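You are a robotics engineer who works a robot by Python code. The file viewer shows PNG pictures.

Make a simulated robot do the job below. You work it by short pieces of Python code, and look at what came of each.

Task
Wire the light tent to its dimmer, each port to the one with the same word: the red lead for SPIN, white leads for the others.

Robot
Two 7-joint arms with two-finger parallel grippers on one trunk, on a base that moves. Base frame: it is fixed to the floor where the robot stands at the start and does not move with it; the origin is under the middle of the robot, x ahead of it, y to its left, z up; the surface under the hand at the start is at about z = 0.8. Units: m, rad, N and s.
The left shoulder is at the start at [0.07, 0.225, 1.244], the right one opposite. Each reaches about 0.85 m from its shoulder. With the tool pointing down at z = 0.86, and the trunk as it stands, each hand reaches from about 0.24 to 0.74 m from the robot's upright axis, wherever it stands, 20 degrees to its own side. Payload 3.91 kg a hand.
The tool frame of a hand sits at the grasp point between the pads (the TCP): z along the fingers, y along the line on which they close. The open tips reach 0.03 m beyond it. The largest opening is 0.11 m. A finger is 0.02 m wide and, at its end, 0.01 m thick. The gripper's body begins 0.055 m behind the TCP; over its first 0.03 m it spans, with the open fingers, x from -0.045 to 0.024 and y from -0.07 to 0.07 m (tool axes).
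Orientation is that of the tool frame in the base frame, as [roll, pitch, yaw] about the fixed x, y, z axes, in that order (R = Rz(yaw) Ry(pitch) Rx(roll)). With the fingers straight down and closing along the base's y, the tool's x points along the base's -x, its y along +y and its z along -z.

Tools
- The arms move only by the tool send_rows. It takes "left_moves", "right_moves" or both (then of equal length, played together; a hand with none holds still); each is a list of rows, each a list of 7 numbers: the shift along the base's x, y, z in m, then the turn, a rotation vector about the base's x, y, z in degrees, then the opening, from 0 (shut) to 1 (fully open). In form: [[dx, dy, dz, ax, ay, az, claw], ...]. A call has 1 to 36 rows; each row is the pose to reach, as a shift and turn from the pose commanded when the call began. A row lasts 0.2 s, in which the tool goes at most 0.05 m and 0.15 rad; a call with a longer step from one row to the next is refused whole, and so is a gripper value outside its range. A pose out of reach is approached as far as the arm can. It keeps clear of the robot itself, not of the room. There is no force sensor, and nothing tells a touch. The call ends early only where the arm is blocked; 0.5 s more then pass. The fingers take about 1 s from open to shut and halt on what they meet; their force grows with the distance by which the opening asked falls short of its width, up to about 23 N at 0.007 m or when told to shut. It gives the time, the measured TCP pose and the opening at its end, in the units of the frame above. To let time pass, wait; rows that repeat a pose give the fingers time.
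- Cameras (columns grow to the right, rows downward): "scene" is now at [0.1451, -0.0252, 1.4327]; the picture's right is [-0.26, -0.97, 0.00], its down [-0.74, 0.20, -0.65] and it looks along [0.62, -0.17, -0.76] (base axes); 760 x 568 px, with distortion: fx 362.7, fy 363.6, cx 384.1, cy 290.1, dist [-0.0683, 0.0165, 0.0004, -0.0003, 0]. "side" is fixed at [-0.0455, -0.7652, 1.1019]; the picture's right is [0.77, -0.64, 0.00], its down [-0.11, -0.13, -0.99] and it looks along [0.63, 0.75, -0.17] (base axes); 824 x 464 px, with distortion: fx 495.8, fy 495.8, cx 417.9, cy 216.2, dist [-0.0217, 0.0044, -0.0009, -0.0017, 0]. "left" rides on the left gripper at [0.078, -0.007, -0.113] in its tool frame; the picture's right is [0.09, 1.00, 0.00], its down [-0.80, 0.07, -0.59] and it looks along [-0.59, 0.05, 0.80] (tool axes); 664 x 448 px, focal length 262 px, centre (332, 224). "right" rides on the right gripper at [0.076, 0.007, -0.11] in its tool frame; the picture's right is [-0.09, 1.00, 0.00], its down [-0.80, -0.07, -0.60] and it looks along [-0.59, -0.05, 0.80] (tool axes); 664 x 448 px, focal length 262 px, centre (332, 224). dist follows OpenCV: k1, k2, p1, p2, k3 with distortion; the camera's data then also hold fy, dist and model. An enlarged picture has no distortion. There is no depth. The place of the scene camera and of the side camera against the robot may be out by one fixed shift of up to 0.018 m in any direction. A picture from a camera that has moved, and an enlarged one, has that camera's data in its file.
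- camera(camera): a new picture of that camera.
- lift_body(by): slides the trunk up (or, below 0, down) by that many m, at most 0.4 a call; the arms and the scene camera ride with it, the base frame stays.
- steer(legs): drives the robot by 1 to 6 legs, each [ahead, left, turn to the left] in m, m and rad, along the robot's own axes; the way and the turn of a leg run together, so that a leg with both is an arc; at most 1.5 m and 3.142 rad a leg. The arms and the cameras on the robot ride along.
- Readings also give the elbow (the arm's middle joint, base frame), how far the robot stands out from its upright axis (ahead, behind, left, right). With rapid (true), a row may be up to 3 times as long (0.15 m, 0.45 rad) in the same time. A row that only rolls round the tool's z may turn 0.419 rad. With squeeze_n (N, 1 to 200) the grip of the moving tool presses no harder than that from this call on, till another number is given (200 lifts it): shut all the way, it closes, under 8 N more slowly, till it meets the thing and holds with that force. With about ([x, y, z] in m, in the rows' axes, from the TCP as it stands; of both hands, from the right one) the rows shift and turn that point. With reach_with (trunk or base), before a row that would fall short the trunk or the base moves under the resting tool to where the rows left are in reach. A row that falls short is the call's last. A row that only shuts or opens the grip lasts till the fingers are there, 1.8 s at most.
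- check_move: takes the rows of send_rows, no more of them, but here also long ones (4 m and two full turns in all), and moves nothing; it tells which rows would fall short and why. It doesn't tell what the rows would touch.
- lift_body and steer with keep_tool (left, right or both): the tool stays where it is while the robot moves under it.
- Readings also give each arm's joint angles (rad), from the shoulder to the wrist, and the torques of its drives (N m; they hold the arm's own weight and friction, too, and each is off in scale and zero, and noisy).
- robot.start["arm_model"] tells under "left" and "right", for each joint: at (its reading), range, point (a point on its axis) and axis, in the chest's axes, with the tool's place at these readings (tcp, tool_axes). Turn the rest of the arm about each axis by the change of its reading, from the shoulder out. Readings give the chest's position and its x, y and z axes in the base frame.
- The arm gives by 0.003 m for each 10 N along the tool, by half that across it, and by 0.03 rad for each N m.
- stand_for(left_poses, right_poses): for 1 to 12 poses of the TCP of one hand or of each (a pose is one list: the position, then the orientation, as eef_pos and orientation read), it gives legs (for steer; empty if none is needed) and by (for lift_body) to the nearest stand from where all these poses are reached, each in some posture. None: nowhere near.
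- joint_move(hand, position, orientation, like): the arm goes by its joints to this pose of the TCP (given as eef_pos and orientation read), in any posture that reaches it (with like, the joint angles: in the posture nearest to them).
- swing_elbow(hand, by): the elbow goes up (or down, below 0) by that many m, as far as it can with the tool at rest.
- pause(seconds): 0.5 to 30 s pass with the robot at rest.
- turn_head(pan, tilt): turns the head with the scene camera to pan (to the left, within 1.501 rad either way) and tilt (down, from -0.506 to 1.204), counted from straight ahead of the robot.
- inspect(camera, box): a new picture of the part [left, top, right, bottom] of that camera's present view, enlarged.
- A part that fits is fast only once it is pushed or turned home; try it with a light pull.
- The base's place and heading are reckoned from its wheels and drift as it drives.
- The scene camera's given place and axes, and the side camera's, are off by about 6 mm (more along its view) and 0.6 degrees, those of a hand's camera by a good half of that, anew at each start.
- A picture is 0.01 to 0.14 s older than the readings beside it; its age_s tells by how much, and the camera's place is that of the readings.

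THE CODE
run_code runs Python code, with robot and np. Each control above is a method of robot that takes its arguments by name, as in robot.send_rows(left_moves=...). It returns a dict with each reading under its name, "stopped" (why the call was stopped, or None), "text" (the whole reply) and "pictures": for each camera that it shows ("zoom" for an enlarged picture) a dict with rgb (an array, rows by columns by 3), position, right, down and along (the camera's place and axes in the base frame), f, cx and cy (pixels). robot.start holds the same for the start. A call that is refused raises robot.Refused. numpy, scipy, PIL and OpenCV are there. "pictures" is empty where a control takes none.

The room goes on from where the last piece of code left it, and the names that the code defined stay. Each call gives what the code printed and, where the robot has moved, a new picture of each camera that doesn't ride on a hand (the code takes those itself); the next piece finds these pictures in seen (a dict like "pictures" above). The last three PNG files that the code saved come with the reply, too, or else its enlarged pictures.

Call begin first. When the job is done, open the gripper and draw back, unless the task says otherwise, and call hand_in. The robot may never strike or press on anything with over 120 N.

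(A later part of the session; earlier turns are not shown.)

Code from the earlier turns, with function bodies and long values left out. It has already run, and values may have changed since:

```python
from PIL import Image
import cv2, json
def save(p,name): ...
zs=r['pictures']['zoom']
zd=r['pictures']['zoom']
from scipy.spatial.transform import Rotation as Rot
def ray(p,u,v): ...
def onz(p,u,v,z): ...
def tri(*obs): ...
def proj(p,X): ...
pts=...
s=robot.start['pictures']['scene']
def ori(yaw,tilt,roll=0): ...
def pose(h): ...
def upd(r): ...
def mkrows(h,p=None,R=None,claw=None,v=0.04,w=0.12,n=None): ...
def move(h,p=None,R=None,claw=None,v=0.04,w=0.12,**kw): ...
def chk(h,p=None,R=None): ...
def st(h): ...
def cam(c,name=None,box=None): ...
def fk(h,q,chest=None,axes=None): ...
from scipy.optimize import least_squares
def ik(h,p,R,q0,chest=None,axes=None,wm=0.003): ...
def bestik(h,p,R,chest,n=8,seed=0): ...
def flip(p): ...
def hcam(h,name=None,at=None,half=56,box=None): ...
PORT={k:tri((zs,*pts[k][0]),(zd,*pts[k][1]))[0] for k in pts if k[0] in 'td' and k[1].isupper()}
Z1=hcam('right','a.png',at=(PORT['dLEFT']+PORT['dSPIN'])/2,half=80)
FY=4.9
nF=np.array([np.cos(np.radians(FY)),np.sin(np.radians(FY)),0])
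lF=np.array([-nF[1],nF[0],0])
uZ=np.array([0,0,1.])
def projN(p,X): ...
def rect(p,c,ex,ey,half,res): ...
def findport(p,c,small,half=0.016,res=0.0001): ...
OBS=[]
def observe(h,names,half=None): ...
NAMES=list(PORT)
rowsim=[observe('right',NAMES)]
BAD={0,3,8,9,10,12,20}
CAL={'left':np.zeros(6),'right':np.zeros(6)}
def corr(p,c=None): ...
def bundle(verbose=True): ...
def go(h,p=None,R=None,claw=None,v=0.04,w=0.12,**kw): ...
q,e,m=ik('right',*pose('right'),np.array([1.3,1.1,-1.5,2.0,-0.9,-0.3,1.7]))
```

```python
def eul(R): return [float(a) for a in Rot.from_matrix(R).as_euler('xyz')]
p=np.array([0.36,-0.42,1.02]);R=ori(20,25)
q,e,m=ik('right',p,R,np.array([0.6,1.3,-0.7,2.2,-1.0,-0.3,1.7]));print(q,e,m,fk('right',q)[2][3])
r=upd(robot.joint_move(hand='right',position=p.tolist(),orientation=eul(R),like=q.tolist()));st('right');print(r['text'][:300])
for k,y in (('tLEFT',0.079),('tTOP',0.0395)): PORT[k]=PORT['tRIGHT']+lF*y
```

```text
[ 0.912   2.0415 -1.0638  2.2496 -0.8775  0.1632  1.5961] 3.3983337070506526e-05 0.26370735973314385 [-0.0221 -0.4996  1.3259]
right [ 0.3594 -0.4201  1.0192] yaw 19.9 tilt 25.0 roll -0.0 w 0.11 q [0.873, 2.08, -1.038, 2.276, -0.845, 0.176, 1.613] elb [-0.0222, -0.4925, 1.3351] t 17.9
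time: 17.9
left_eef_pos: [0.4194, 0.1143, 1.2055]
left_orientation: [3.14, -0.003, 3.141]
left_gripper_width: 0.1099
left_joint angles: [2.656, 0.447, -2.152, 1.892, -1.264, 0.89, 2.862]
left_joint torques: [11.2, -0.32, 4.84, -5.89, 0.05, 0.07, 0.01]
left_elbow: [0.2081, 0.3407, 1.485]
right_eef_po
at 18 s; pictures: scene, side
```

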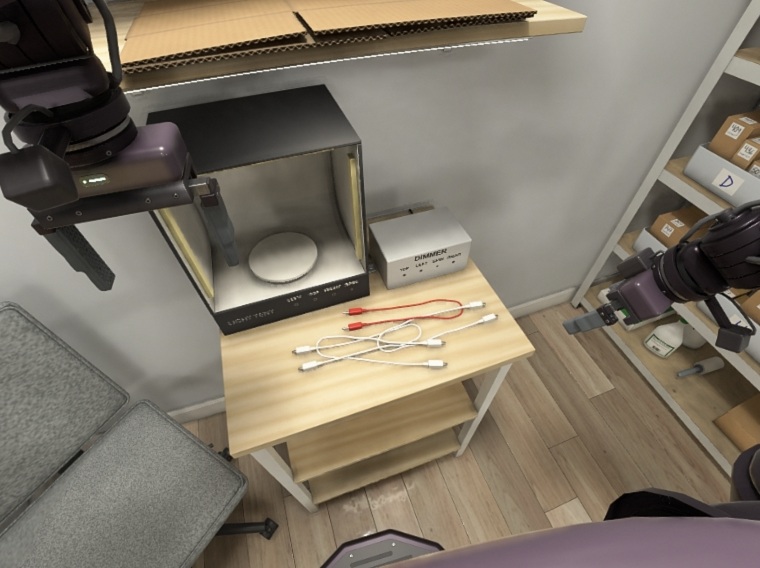

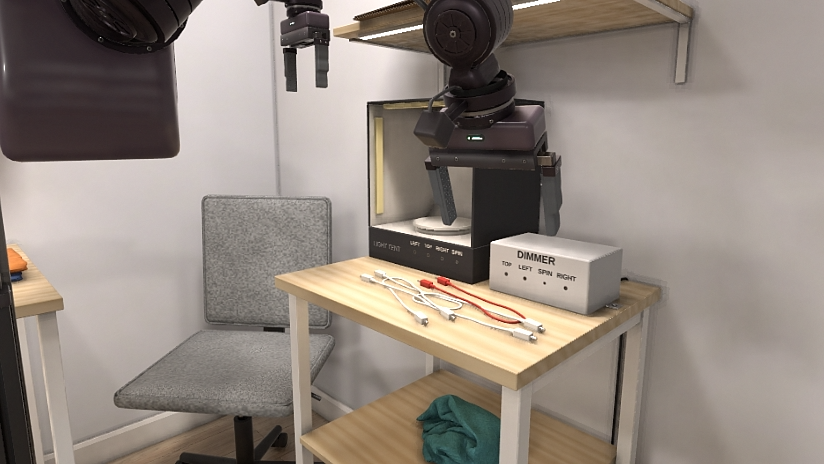

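```python
go('right',[0.50,-0.27,0.92],ori(5,25));st('right')
print(chk('right',[0.52,-0.02,0.90],ori(5,25)))
print(chk('right',[0.50,-0.02,0.90],ori(95,25)))
```

```text
right [ 0.4986 -0.2692  0.9193] yaw 5.3 tilt 25.0 roll 0.1 w 0.11 q [0.843, 1.133, -0.99, 1.962, -1.187, -0.543, 2.056] elb [0.1825, -0.4928, 1.1581] t 19.6
every row is in reach
every row is in reach
at 20 s; pictures: scene, side
```

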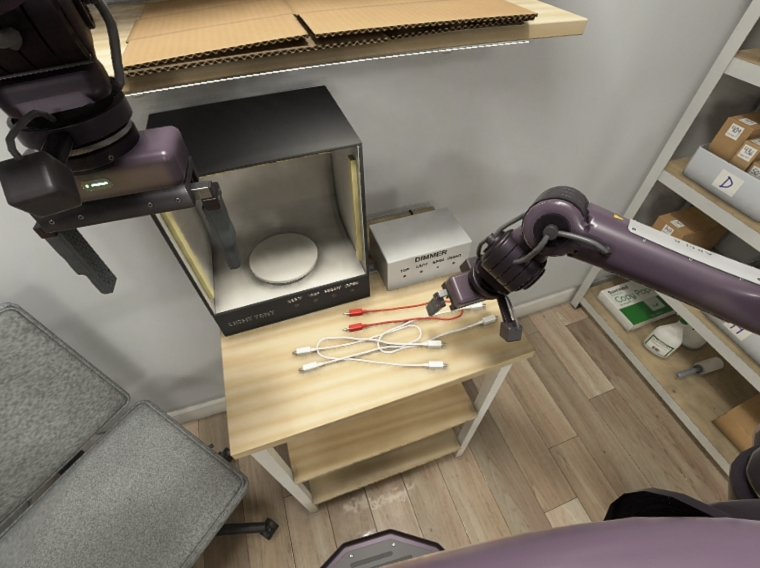

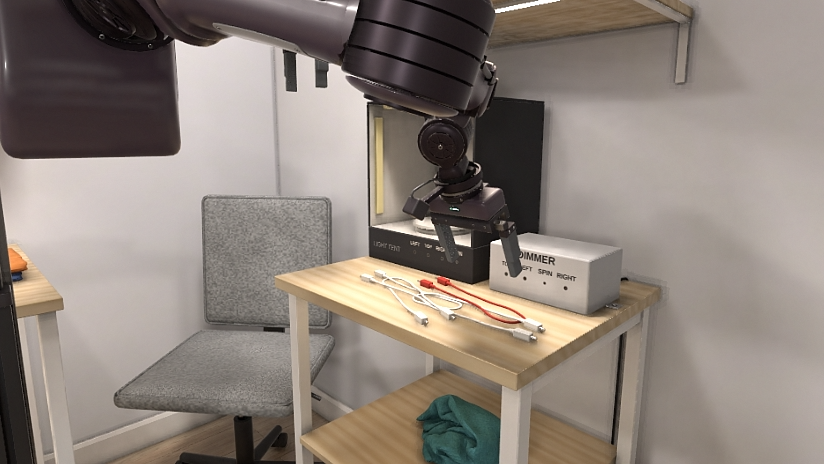

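```python
go('left',[0.38,0.33,1.12],ori(-40,10));st('left')
rowsim=[]
for p,R in [([0.50,-0.27,0.92],ori(5,25)),([0.56,-0.26,0.90],ori(-15,25)),([0.52,-0.26,0.96],ori(5,0)),([0.52,-0.22,0.90],ori(20,45)),([0.52,-0.04,0.90],ori(5,25)),([0.52,-0.03,0.94],ori(25,5)),([0.52,-0.03,0.90],ori(60,25))]:
    go('right',p,R);st('right');rowsim.append(observe('right',NAMES,half=0.009))
Image.fromarray(np.vstack(rowsim)).save('a.png')
```

```text
Traceback (most recent call last):
  File "code13", line 2, in <module>
    go('left',[0.38,0.33,1.12],ori(-40,10));st('left')
    ~~^^^^^^^^^^^^^^^^^^^^^^^^^^^^^^^^^^^^^
  File "code10", line 30, in go
    if 'every row is in reach' not in t: raise RuntimeError(t)
                                         ^^^^^^^^^^^^^^^^^^^^^
RuntimeError: left hand would fall short: row 6 (row 6: joint 3, 5 at its end (1 is at the shoulder); short by 0.021 m and 0.052 rad; another posture of the arm reaches the last pose; with reach_with the robot looks for a place from which the rows are in reach)
at 20 s; pictures: scene, side
```

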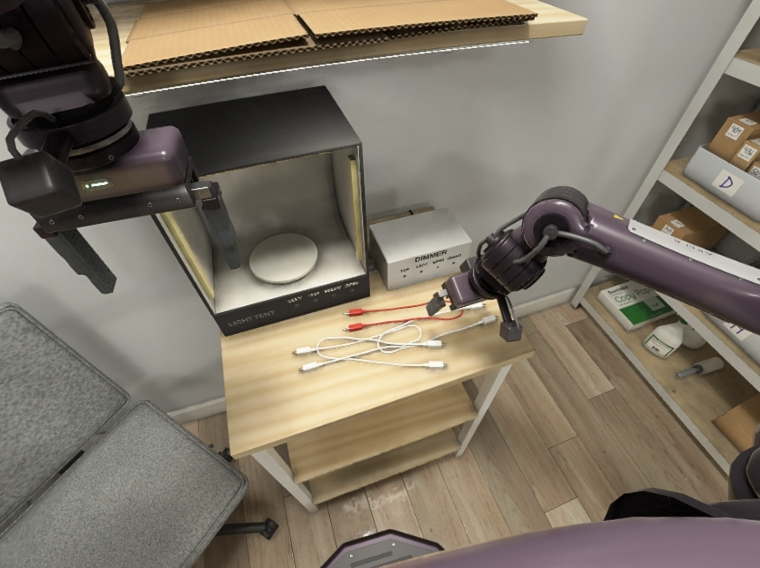

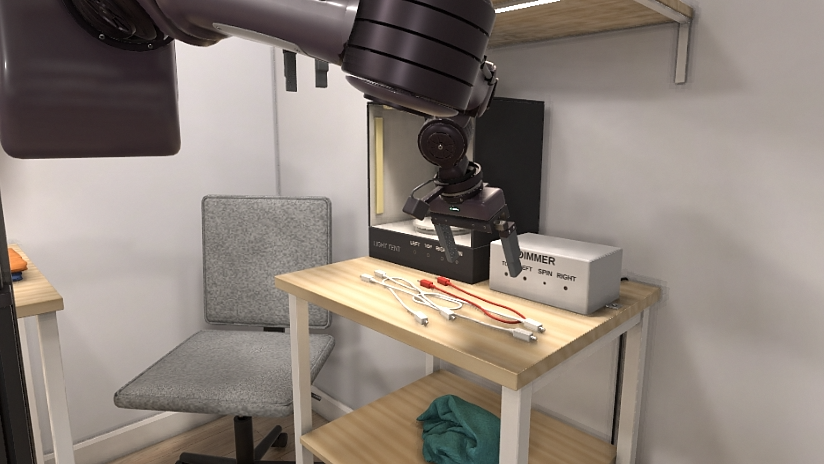

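```python
go('left',[0.40,0.26,1.02],ori(-45,20));st('left')
rowsim=[]
for p,R in [([0.50,-0.27,0.92],ori(5,25)),([0.56,-0.26,0.90],ori(-15,25)),([0.52,-0.26,0.96],ori(5,0)),([0.52,-0.22,0.90],ori(20,45)),([0.52,-0.04,0.90],ori(5,25)),([0.52,-0.03,0.94],ori(25,5)),([0.52,-0.03,0.90],ori(60,25))]:
    try: go('right',p,R)
    except RuntimeError as e: print(e);continue
    st('right');rowsim.append(observe('right',NAMES,half=0.009))
Image.fromarray(np.vstack(rowsim)).save('a.png')
```

```text
left [0.4007 0.2628 1.021 ] yaw -44.8 tilt 20.2 roll -0.3 w 0.1099 q [2.232, 1.44, -2.175, 2.295, -1.204, 0.077, 1.651] elb [0.1224, 0.5218, 1.2744] t 22.4
right [ 0.5012 -0.2712  0.9199] yaw 4.7 tilt 24.9 roll 0.1 w 0.11 q [0.843, 1.126, -0.99, 1.948, -1.187, -0.543, 2.054] elb [0.1871, -0.4901, 1.1601] t 23.4
right [ 0.5586 -0.2615  0.9028] yaw -14.6 tilt 25.3 roll -0.3 w 0.11 q [0.923, 0.857, -1.018, 1.667, -1.311, -0.745, 2.347] elb [0.2407, -0.4414, 1.1312] t 24.7
right [ 0.5204 -0.2588  0.9584] yaw 4.7 tilt -0.4 roll -0.0 w 0.11 q [1.613, 0.815, -1.7, 1.543, -1.473, 0.031, 2.215] elb [0.2872, -0.4315, 1.2523] t 26.3
right [ 0.5205 -0.2189  0.9005] yaw 20.1 tilt 45.0 roll 0.0 w 0.11 q [1.333, 1.222, -1.888, 2.025, -0.274, -0.487, 1.625] elb [0.1871, -0.5001, 1.2124] t 28.1
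right [ 0.5208 -0.0401  0.9007] yaw 4.8 tilt 25.3 roll -0.0 w 0.11 q [1.368, 0.431, -1.639, 1.691, -1.232, -0.606, 2.656] elb [0.3464, -0.3341, 1.1867] t 29.7
right [ 0.5201 -0.0309  0.9392] yaw 25.1 tilt 4.6 roll 0.2 w 0.11 q [1.614, 0.284, -1.77, 1.447, -1.325, 0.009, 2.302] elb [0.3612, -0.2907, 1.2557] t 31.7
right [ 0.5187 -0.0306  0.8998] yaw 60.1 tilt 25.3 roll -0.3 w 0.11 q [1.583, 0.557, -1.918, 1.7, -0.791, -0.077, 1.634] elb [0.3343, -0.3668, 1.2375] t 33.3
at 33 s; pictures: scene, side, a.png
```

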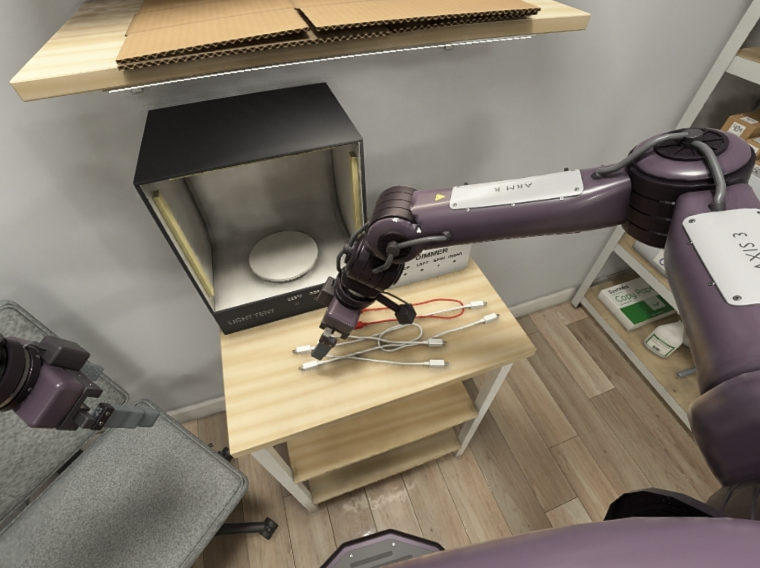

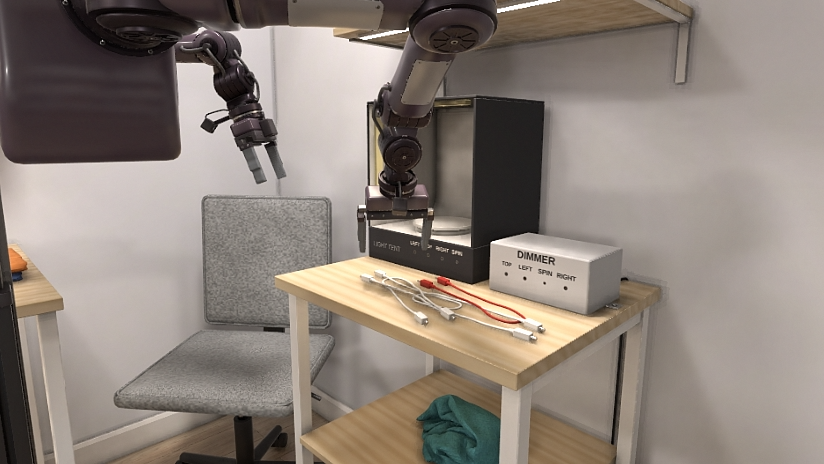

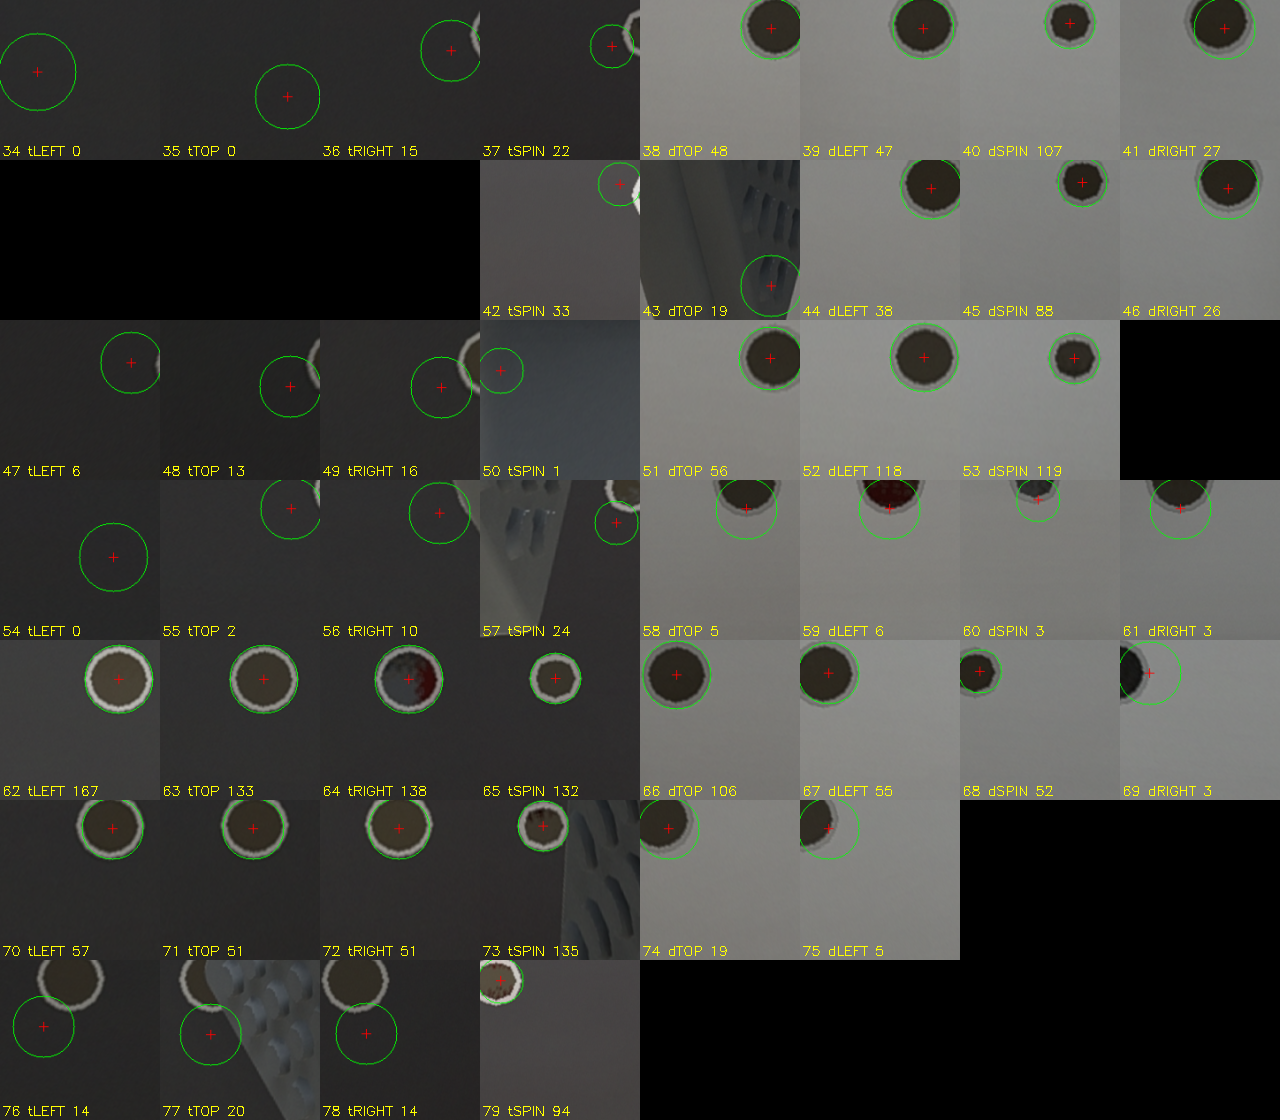

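```python
def redetect(idx,half=0.011,name='a.png',ncol=12):
    ims=[]
    for i in idx:
        o=OBS[i];uv,X,sc,rr,im=findport(corr(o['p']),PORT[o['k']],'SPIN' in o['k'],half=half)
        o.update(uv=uv,sc=sc,rr=rr)
        im=cv2.resize(im,(110,110),interpolation=cv2.INTER_AREA);cv2.putText(im,'%d %s %d'%(i,o['k'],sc),(2,105),0,0.38,(255,255,0),1);ims.append(im)
        if sc<85: BAD.add(i)
        else: BAD.discard(i)
    while len(ims)%ncol: ims.append(np.zeros_like(ims[0]))
    Image.fromarray(np.vstack([np.hstack(ims[j:j+ncol]) for j in range(0,len(ims),ncol)])).save(name)
redetect(range(len(OBS)))
print(BAD)
bundle()
```

```text
{3, 43, 77, 50, 20, 56}
{'left': array([-0.,  0.,  0.,  0., -0.,  0.]), 'right': array([ 0.0011, -0.0008, -0.0009,  0.0068,  0.0065, -0.0104])}
tLEFT [0.6244 0.0355 0.8431]
tTOP [ 0.6278 -0.0045  0.8432]
tRIGHT [ 0.6308 -0.0442  0.8435]
tSPIN [ 0.6342 -0.084   0.8436]
dTOP [ 0.6443 -0.2031  0.8441]
dLEFT [ 0.6478 -0.2428  0.8442]
dSPIN [ 0.6518 -0.2824  0.8439]
dRIGHT [ 0.6548 -0.3218  0.8443]
{0: 0.9, 1: 0.9, 2: 0.5, 4: 0.4, 5: 0.4, 6: 0.1, 7: 0.3, 8: 0.9, 9: 0.6, 10: 0.7, 11: 0.4, 12: 0.4, 13: 0.5, 14: 0.6, 15: 0.6, 16: 1.2, 17: 1.1, 18: 0.8, 19: 0.7, 21: 0.5, 22: 0.7, 23: 0.6, 24: 0.9, 25: 0.9, 26: 1.0, 27: 1.0, 28: 1.2, 29: 1.1, 30: 1.4, 31: 1.4, 32: 1.3, 33: 1.3, 34: 0.5, 35: 0.3, 36: 0.4, 37: 0.3, 38: 0.1, 39: 0.2, 40: 0.2, 41: 0.1, 42: 0.2, 44: 0.4, 45: 0.5, 46: 0.8, 47: 0.3, 48: 0.4, 49: 0.1, 51: 0.3, 52: 0.4, 53: 0.4, 54: 0.6, 55: 0.6, 57: 0.5, 58: 0.4, 59: 0.5, 60: 0.7, 61: 0.8, 62: 0.5, 63: 0.7, 64: 0.8, 65: 0.9, 66: 1.1, 67: 1.2, 68: 1.0, 69: 1.0, 70: 0.3, 71: 0.2, 72: 0.2, 73: 0.0, 74: 0.5, 75: 0.6, 76: 1.6, 78: 1.3, 79: 1.3}
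at 33 s; pictures: a.png
```

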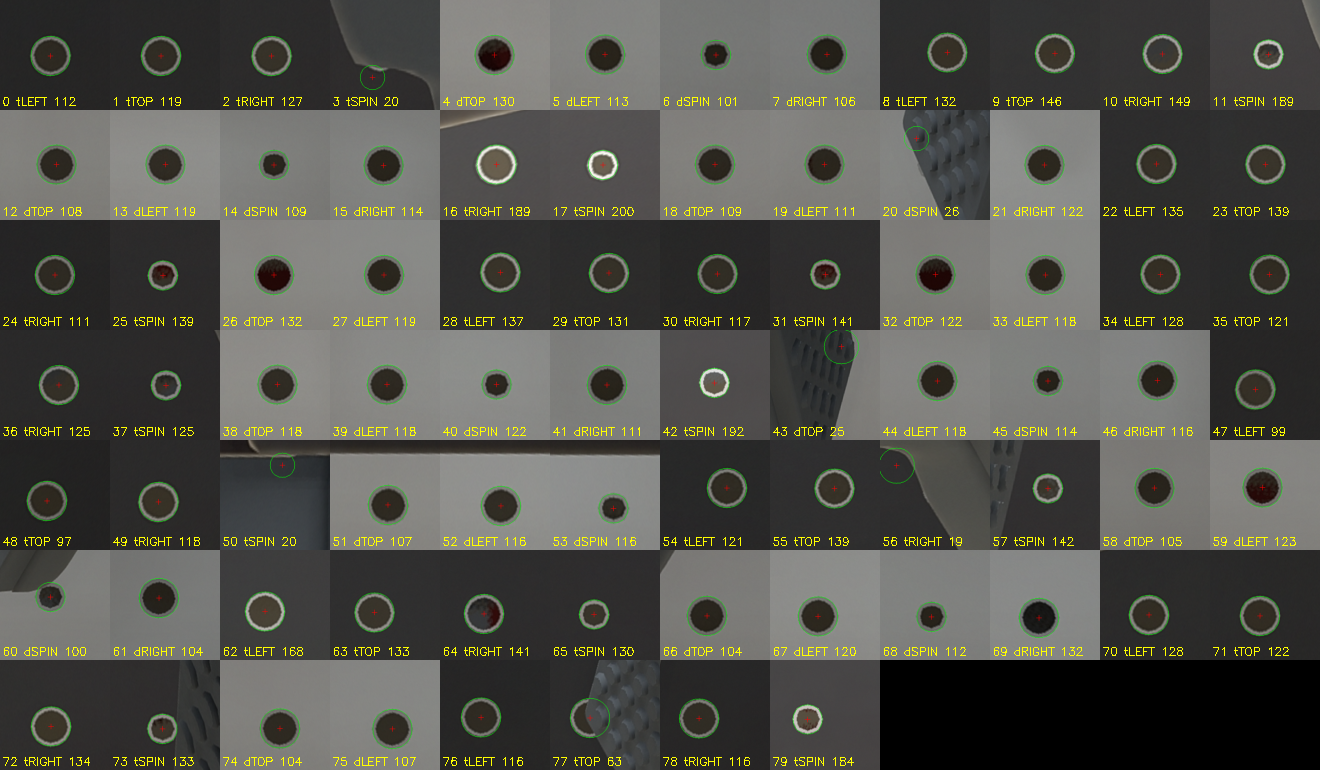

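```python
def toolpt(p,x): return p['tcp']+p['R']@np.array(x)
def overlay(p,ptsl,name=None,col=(255,0,0),im=None):
    im=np.ascontiguousarray(p['rgb']).astype(np.uint8).copy() if im is None else im
    for X in ptsl:
        u,v=proj(p,X);cv2.drawMarker(im,(int(round(u)),int(round(v))),col,0,9)
    if name: Image.fromarray(im).save(name)
    return im
for sgn,nm in((1,'a.png'),(-1,'b.png')):
    tp,R=pose('right')
    p=hcam('right',at=tp+R@np.array([0,sgn*0.058,0.02]),half=56)
    P=[toolpt(p,[x,sgn*y,z]) for x in(-0.01,0.01) for y in(0.055,0.065) for z in(0.03,)]+[toolpt(p,[0.01,sgn*0.055,0])]
    im=overlay(p,P);overlay(corr(p),P,nm,(0,255,0),im)
    print(p['f'])
```

```text
1546.3
1555.1
at 33 s; pictures: a.png, b.png
```

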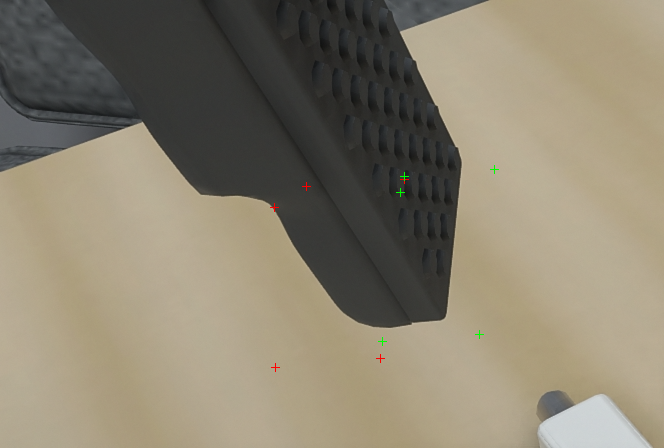

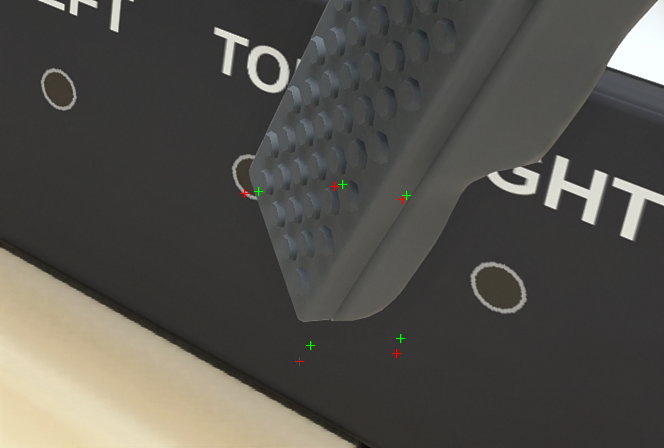

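```python
tp,R=pose('right')
FA=hcam('right',at=tp+R@np.array([0,0.058,0.02]),half=56);FB=hcam('right',at=tp+R@np.array([0,-0.058,0.02]),half=56)
FING=[('right',FA,(461,160),[-0.01,0.055,0.03]),('right',FA,(446,318),[0.01,0.055,0.03]),('right',FB,(250,172),[-0.01,-0.055,0.03]),('right',FB,(302,320),[0.01,-0.055,0.03])]
CAL={'left':np.zeros(7),'right':np.r_[CAL['right'],0]}
def corr(p,c=None):
    if 'hand' not in p: return p
    c=CAL[p['hand']] if c is None else c
    q=dict(p);R=p['R'];dR=Rot.from_rotvec(R@c[:3]).as_matrix()
    for k in('right','down','along'): q[k]=dR@np.array(p[k])
    q['position']=np.array(p['position'])+R@c[3:6];q['f']=p['f']*(1+c[6]);del q['hand'];return q
def bundle(verbose=True,fs=0.001,useF=True):
    O=[o for o in OBS if o['i'] not in BAD]
    keys=sorted({(o['h'],tuple(o['p']['tcp'])) for o in O});ki={k:i for i,k in enumerate(keys)}
    def f(x):
        res=[];C={'right':x[:7],'left':x[7:14]};D=x[38:].reshape(-1,6)
        for o in O:
            X=x[14+3*NAMES.index(o['k']):][:3];dd=D[ki[(o['h'],tuple(o['p']['tcp']))]]
            oo,d=ray(corr(o['p'],C[o['h']]),*o['uv']);oo=oo+dd[:3]+np.cross(dd[3:],oo-o['p']['tcp']);d=d+np.cross(dd[3:],d);e=X-oo;res+=list((e-d*(e@d))/0.00015)
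        for h,p,uv,xt in FING:
            oo,d=ray(corr(p,C[h]),*uv);e=toolpt(p,xt)-oo;res+=list((e-d*(e@d))/(fs if useF else 1))
        for c in C.values(): res+=list(c[:3]/0.005)+list(c[3:6]/0.004)+[c[6]/0.01]
        res+=list((D/np.array([5e-4]*3+[2e-3]*3)).ravel())
        return np.array(res)
    x0=np.r_[CAL['right'],CAL['left'],np.concatenate([PORT[k] for k in NAMES]),np.zeros(6*len(keys))]
    s=least_squares(f,x0,x_scale=0.001,max_nfev=8);x=s.x
    CAL['right']=x[:7];CAL['left']=x[7:14]
    for i,k in enumerate(NAMES): PORT[k]=x[14+3*i:][:3].copy()
    e=np.linalg.norm(s.fun[:3*len(O)].reshape(-1,3),axis=1)*0.15
    if verbose:
        print(CAL,s.cost);[print(k,PORT[k]) for k in NAMES];print('res',e.mean(),e.max());print(s.fun[3*len(O):][:3*len(FING)].reshape(-1,3)*fs*1000);print(x[38:].reshape(-1,6)*1000)
bundle()
```

```text
{'left': array([-0., -0., -0., -0., -0., -0., -0.]), 'right': array([-0.0008,  0.0027,  0.0014,  0.0073,  0.0048, -0.0092,  0.0006])} 34.33787308536705
tLEFT [0.6241 0.0333 0.8417]
tTOP [ 0.6274 -0.0064  0.8417]
tRIGHT [ 0.6308 -0.046   0.8417]
tSPIN [ 0.6342 -0.0857  0.8417]
dTOP [ 0.6443 -0.2047  0.8419]
dLEFT [ 0.6477 -0.2443  0.842 ]
dSPIN [ 0.651 -0.284  0.842]
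dRIGHT [ 0.6543 -0.3235  0.8421]
res 0.03684763451572092 0.10304504087825717
[[ 1.6421 -0.4301 -0.0694]
 [ 1.1546 -0.718  -0.6327]
 [-0.4716  0.2314 -0.4277]
 [-0.7424 -0.1034 -0.9728]]
[[ 0.5666 -0.0245 -0.199   1.0554 -0.4944 -1.5427]
 [-0.2599 -0.1548  0.2303  0.8921 -0.1301  0.1613]
 [-0.5761  0.8414 -0.1238  0.2348  0.9277  2.2273]
 [-0.1593  0.6889 -0.2597  0.2603  0.6907  1.0511]
 [ 0.132  -0.1687 -0.0723 -0.7905 -0.0615 -0.5474]
 [ 0.3068 -1.1055 -0.0858 -1.567  -0.1805 -1.3555]
 [-1.0452 -0.6719  0.6061  0.3906 -0.1561  1.8207]
 [ 0.1042  0.2991  0.4243  0.0863 -0.9383 -0.0581]
 [ 0.7454  0.7737 -0.448  -1.1858 -0.6933 -0.5657]
 [-0.5073 -0.0248 -0.3015  0.1063  1.0895  0.8952]
 [ 0.3139 -0.4471  0.8142 -2.0654 -1.8589  0.2934]
 [ 0.3791 -0.0059 -0.5847  0.9127  0.5527 -1.5943]]
at 33 s; pictures: 162_zoom.png, 164_zoom.png
```

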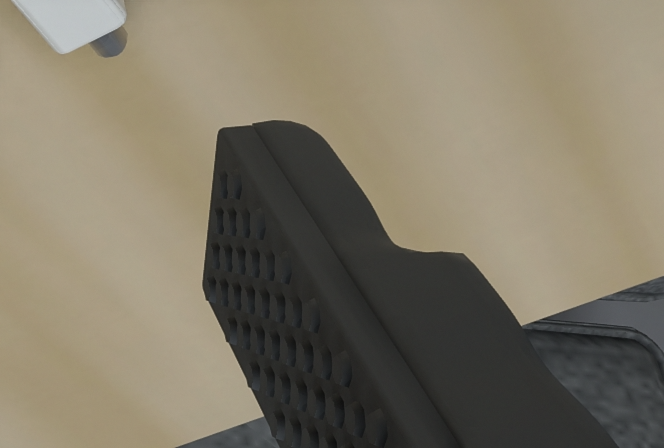

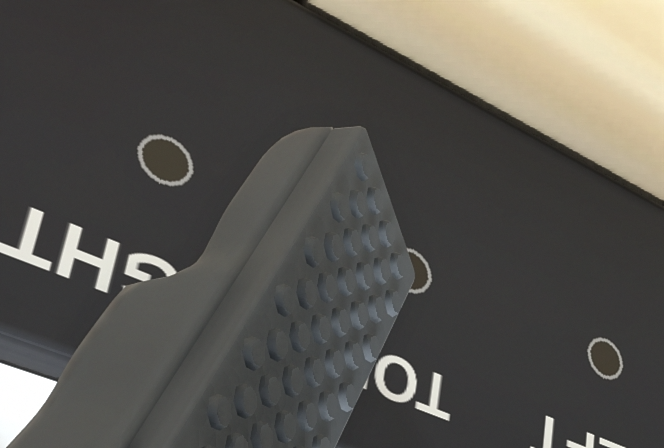

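```python
go('right',[0.50,-0.04,0.89],ori(95,25));st('right')
W1=hcam('right','a.png',at=[0.565,-0.068,0.808],half=60)
W1b=hcam('right','b.png',at=[0.515,0.03,0.808],half=60)
W1c=hcam('right','c.png')
```

```text
right [ 0.5005 -0.0394  0.8885] yaw 94.8 tilt 24.9 roll 0.1 w 0.11 q [1.627, 0.517, -2.018, 1.581, -0.778, 0.276, 1.04] elb [0.3409, -0.3549, 1.2506] t 34.9
at 35 s; pictures: scene, side, a.png, b.png, c.png
```

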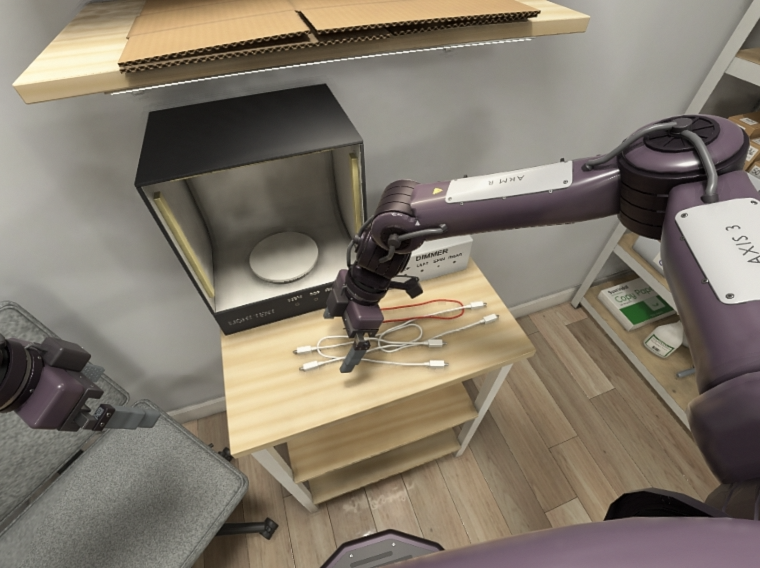

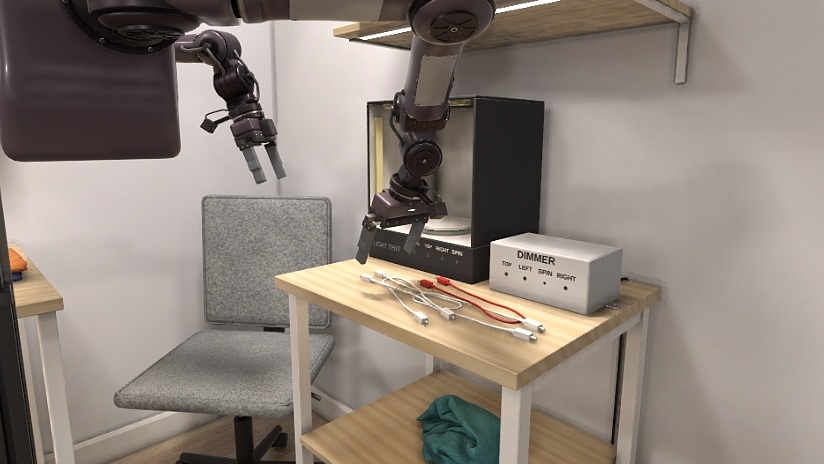

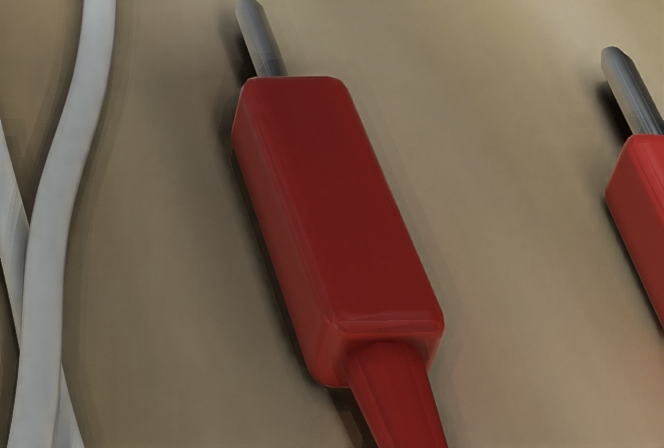

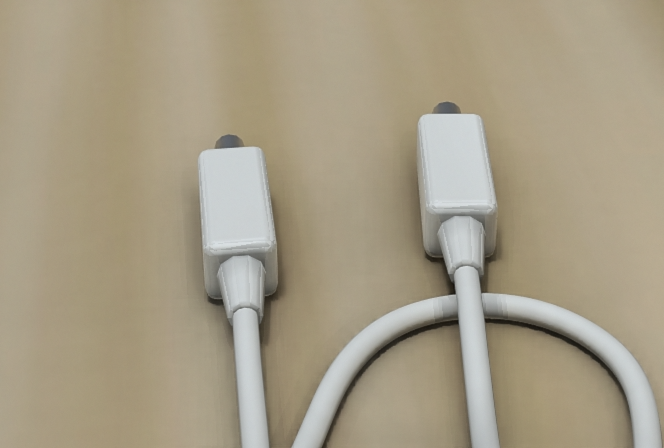

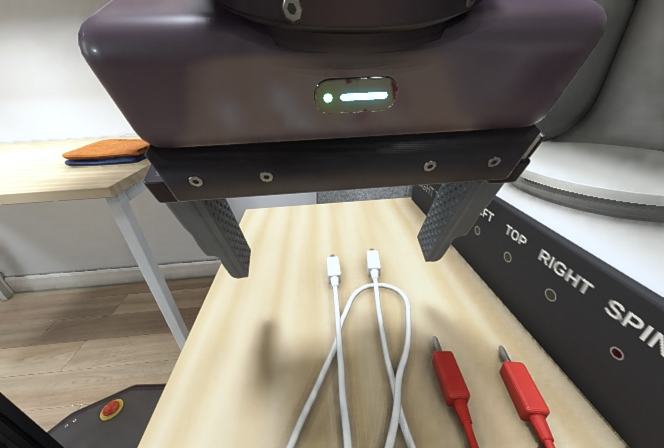

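```python
go('right',[0.50,-0.02,0.89],ori(5,25));st('right')
W2=hcam('right','a.png',at=[0.575,-0.072,0.808],half=60)
W2b=hcam('right','b.png',at=[0.51,0.03,0.808],half=75)
W2c=hcam('right','c.png')
```

```text
right [ 0.5007 -0.0186  0.8909] yaw 5.1 tilt 25.2 roll 0.0 w 0.11 q [1.449, 0.351, -1.784, 1.712, -1.182, -0.571, 2.784] elb [0.3575, -0.3083, 1.2078] t 38.1
at 38 s; pictures: scene, side, a.png, b.png, c.png
```

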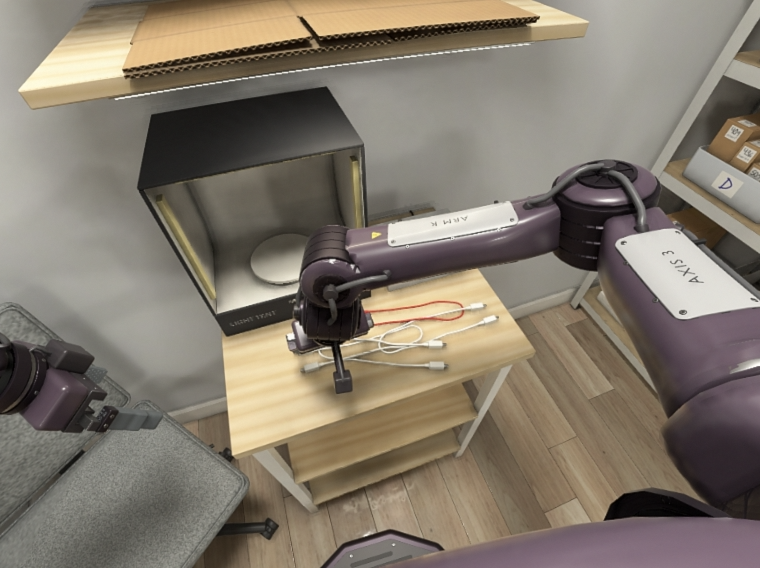

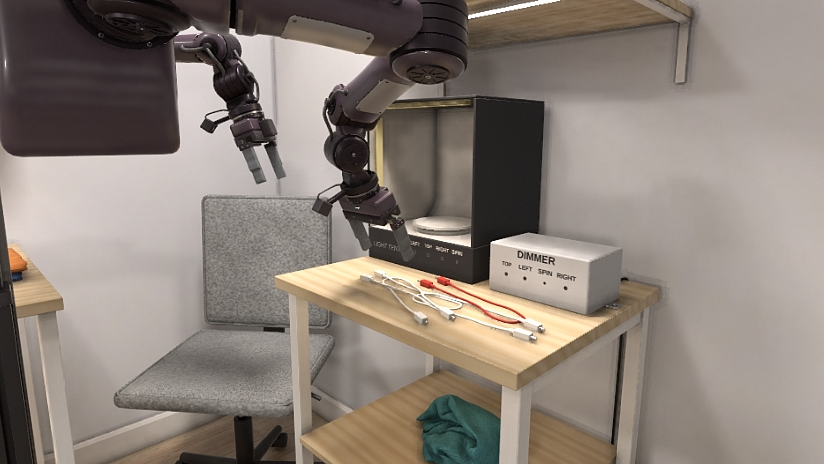

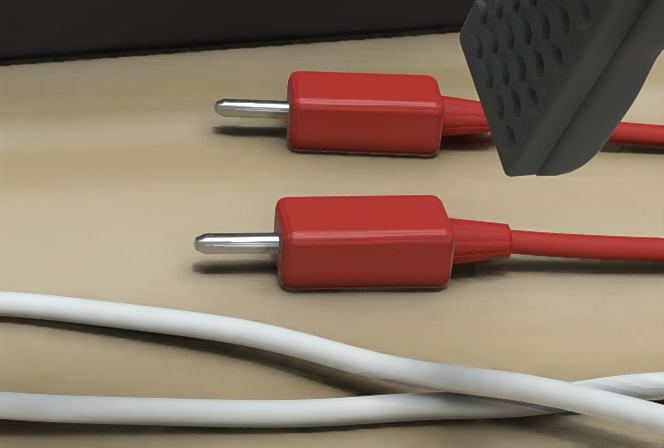

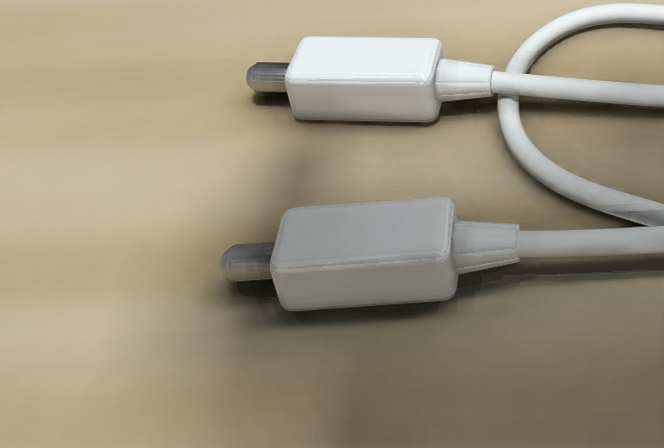

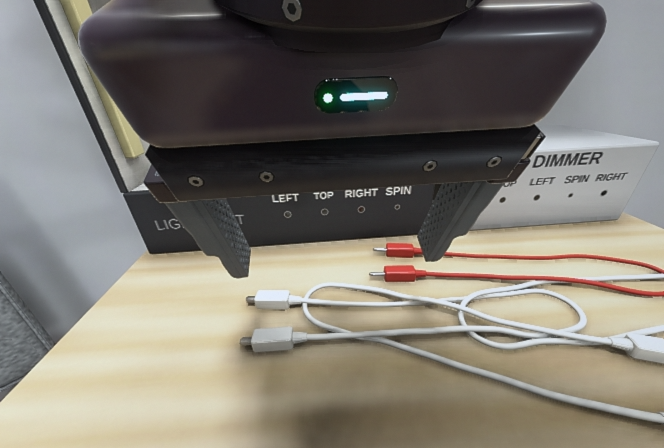

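```python
def T(*obs): return tri(*[(corr(p),u,v) for p,u,v in obs])
print('R1 tip',T((W1,609,50),(W2,215,107)))
print('R2 tip',T((W1,245,0),(W2,195,243)))
print('A1 boot end',T((W1b,466,272),(W2b,492,82)))
print('A2 boot end',T((W1b,246,313),(W2b,519,243)))
print('A1 tip',T((W1b,446,110),(W2b,248,76)))
print('A2 tip',T((W1b,229,144),(W2b,223,264)))
print('A2 top rear left',T((W1b,203,249),(W2b,452,254)))
print('A2 top rear right',T((W1b,275,245),(W2b,452,197)))
print('A2 top front left',T((W1b,198,150),(W2b,271,270)))
print('A2 bottom rear left',T((W1b,207,299),(W2b,455,301)))
print('R2 top rear left',T((W1,329,328),(W2,451,233)))
print('R2 top rear right',T((W1,445,322),(W2,443,195)))
print('R2 top front left',T((W1,243,78),(W2,279,235)))
print('R2 bottom rear left',T((W1,320,387),(W2,449,289)))
```

```text
R1 tip (array([ 0.6042, -0.056 ,  0.8072]), [0.0009, 0.0009])
R2 tip (array([ 0.5646, -0.0477,  0.8069]), [0.001, 0.001])
A1 boot end (array([0.5329, 0.0121, 0.8072]), [0.0007, 0.0007])
A2 boot end (array([0.4976, 0.0038, 0.8075]), [0.0007, 0.0007])
A1 tip (array([0.536 , 0.0587, 0.8066]), [0.0011, 0.0011])
A2 tip (array([0.4952, 0.0506, 0.8062]), [0.0011, 0.0011])
A2 top rear left (array([0.4912, 0.0129, 0.8131]), [0.0009, 0.0009])
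A2 top rear right (array([0.5027, 0.0146, 0.812 ]), [0.0009, 0.0009])
A2 top front left (array([0.4898, 0.0405, 0.8121]), [0.0008, 0.0008])
A2 bottom rear left (array([0.4913, 0.0137, 0.8019]), [0.0009, 0.0009])
R2 top rear left (array([ 0.5584, -0.0882,  0.8124]), [0.0015, 0.0015])
R2 top rear right (array([ 0.5686, -0.089 ,  0.813 ]), [0.0006, 0.0006])
R2 top front left (array([ 0.5595, -0.0609,  0.8117]), [0.0016, 0.0016])
R2 bottom rear left (array([ 0.5588, -0.0887,  0.8012]), [0.0006, 0.0006])
at 38 s; pictures: none, as the robot has not moved
```

```python
def onplane(p,u,v,c,n):
    o,d=ray(corr(p),u,v);return o+d*((np.array(c)-o)@n)/(d@n)
def intool(p,X): return p['R'].T@(X-p['tcp'])
for uv in[(146,150),(545,133),(80,35),(606,15),(145,185),(525,170),(150,145),(540,122)]:
    print(uv,[intool(W2c,onplane(W2c,*uv,toolpt(W2c,[x,0,0]),W2c['R'][:,0])) for x in(0.024,0.012)])
cF=PORT['tSPIN']
for uv in[(148,254),(128,192),(146,186),(250,178)]: print(onplane(W2c,*uv,cF,nF))
for uv in[(304,225),(302,157),(292,157),(296,0),(280,0)]: print(onplane(zs,*uv,cF,nF))
for uv in[(370,295),(368,272),(362,143),(135,187),(222,333)]: print(onplane(s,*uv,cF,nF))
```

```text
(146, 150) [array([ 0.024 ,  0.0522, -0.078 ]), array([ 0.012 ,  0.0609, -0.0693])]
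(545, 133) [array([ 0.024 , -0.0559, -0.0766]), array([ 0.012 , -0.0693, -0.0675])]
(80, 35) [array([ 0.024 ,  0.05  , -0.1031]), array([ 0.012 ,  0.0581, -0.0994])]
(606, 15) [array([ 0.024 , -0.0498, -0.1038]), array([ 0.012 , -0.062 , -0.1002])]
(145, 185) [array([ 0.024 ,  0.0591, -0.066 ]), array([ 0.012 ,  0.0691, -0.0548])]
(525, 170) [array([ 0.024 , -0.0587, -0.0625]), array([ 0.012 , -0.0728, -0.0506])]
(150, 145) [array([ 0.024 ,  0.0505, -0.0795]), array([ 0.012 ,  0.0587, -0.071 ])]
(540, 122) [array([ 0.024 , -0.0519, -0.0802]), array([ 0.012 , -0.0646, -0.0719])]
[0.6106 0.1902 0.8043]
[0.6112 0.183  0.8771]
[0.6128 0.1643 0.882 ]
[0.6213 0.0649 0.8838]
[ 0.6376 -0.1245  0.8204]
[ 0.6376 -0.1253  0.8927]
[ 0.637  -0.1183  0.8952]
[ 0.6377 -0.126   1.0268]
[ 0.6369 -0.1164  1.0294]
[ 0.6375 -0.1244  0.8227]
[ 0.6374 -0.1225  0.8965]
[ 0.6374 -0.1231  1.1688]
[0.6115 0.1791 1.1643]
[0.6113 0.1817 0.8315]
at 38 s; pictures: none, as the robot has not moved
```

```python
ZT=0.801;ZA=0.807
def dirv(yaw): return np.array([np.cos(np.radians(yaw)),np.sin(np.radians(yaw)),0])
def plugR(yaw,pitch=0,roll=0): return Rot.from_euler('ZYX',[yaw,-pitch,roll],degrees=True).as_matrix()
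BL,BW=0.028,0.012
PIN={'r':(0.014,0.00175),'w':(0.0092,0.00275)}
def plugsegs(kind):
    a,b=BL/2,BW/2;L,r=PIN[kind];sg=[]
    for y in(-b,b):
        for z in(-b,b): sg.append(([-a,y,z],[a,y,z]))
    for x in(-a,a):
        for t in(-b,b): sg.append(([x,t,-b],[x,t,b]));sg.append(([x,-b,t],[x,b,t]))
    th=np.linspace(0,2*np.pi,17)
    for x,rr in((a+L-0.001,r),(a,r),(-a-0.0098,0.0028)):
        c=[[x,rr*np.cos(t),rr*np.sin(t)] for t in th];sg+=list(zip(c[:-1],c[1:]))
    sg.append(([a,0,0],[a+L,0,0]))
    return np.array(sg,float)
def drawplug(p,c,R,kind,im=None,col=(0,255,0)):
    q=corr(p);im=np.ascontiguousarray(p['rgb']).astype(np.uint8).copy() if im is None else im
    for a,b in plugsegs(kind):
        A=proj(q,c+R@a)*16;B=proj(q,c+R@b)*16
        cv2.line(im,(int(A[0]),int(A[1])),(int(B[0]),int(B[1])),col,1,cv2.LINE_AA,4)
    return im
def plugfrom(p,tip,boot,kind):
    q=corr(p);a=onz(q,*tip,ZA);b=onz(q,*boot,ZA);d=a-b;L=np.linalg.norm(d);d/=L
    c=((a-d*(BL/2+PIN[kind][0]))+(b+d*(BL/2+0.0098)))/2
    yaw=np.degrees(np.arctan2(d[1],d[0]));print('centre',c,'yaw %.1f len %.4f'%(yaw,L));return c,yaw
def show(ims,name='a.png',ncol=2):
    ims=[np.asarray(i['rgb'] if isinstance(i,dict) else i).astype(np.uint8) for i in ims]
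    H=max(i.shape[0] for i in ims);W=max(i.shape[1] for i in ims)
    ims=[np.pad(i,((0,H-i.shape[0]),(0,W-i.shape[1]),(0,0))) for i in ims]
    while len(ims)%ncol: ims.append(np.zeros_like(ims[0]))
    Image.fromarray(np.vstack([np.hstack(ims[j:j+ncol]) for j in range(0,len(ims),ncol)])).save(name)
def grasp_pose(c,yaw,tilt=25,roll=0,dz=0.0,back=0.0):
    R=ori(yaw,tilt,roll);F=np.array([c[0],c[1],ZT+0.01*np.sin(np.radians(tilt))+0.0015+dz])-dirv(yaw)*back
    return F-0.03*R[:,2],R
c,yaw=plugfrom(W2,(195,243),(511,241),'r');cR2,yR2=c,yaw
c1,y1=plugfrom(W2b,(248,76),(492,82),'w');c2,y2=plugfrom(W2b,(223,264),(519,243),'w')
show([drawplug(W2,c,plugR(yaw),'r'),drawplug(W1,c,plugR(yaw),'r'),drawplug(W2b,c2,plugR(y2),'w',drawplug(W2b,c1,plugR(y1),'w')),drawplug(W1b,c2,plugR(y2),'w',drawplug(W1b,c1,plugR(y1),'w'))],'a.png')
gp,gR=grasp_pose(cR2,yR2,roll=-4,dz=0.001)
go('right',[0.52,-0.085,0.89],gR,claw=0.28);st('right')
go('right',gp+[-0.004,0,0.03],gR,v=0.02);st('right')
H1=hcam('right',at=cR2,half=60);H2=hcam('right')
show([drawplug(H1,cR2,plugR(yR2),'r'),H2],'b.png')
```

```text
centre [ 0.565  -0.0754  0.807 ] yaw 88.5 len 0.0522
centre [0.5355 0.0363 0.807 ] yaw 86.4 len 0.0469
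centre [0.4973 0.0281 0.807 ] yaw 93.6 len 0.0469
right [ 0.5196 -0.0865  0.8904] yaw 88.6 tilt 25.1 roll -3.7 w 0.0305 q [1.641, 0.648, -2.047, 1.632, -0.724, 0.204, 1.035] elb [0.317, -0.3922, 1.2513] t 41.2
right [ 0.5589 -0.0876  0.8649] yaw 88.5 tilt 25.0 roll -4.1 w 0.0305 q [1.574, 0.548, -2.053, 1.421, -0.696, 0.271, 0.967] elb [0.3364, -0.3675, 1.235] t 42.3
at 42 s; pictures: scene, side, a.png, b.png
```

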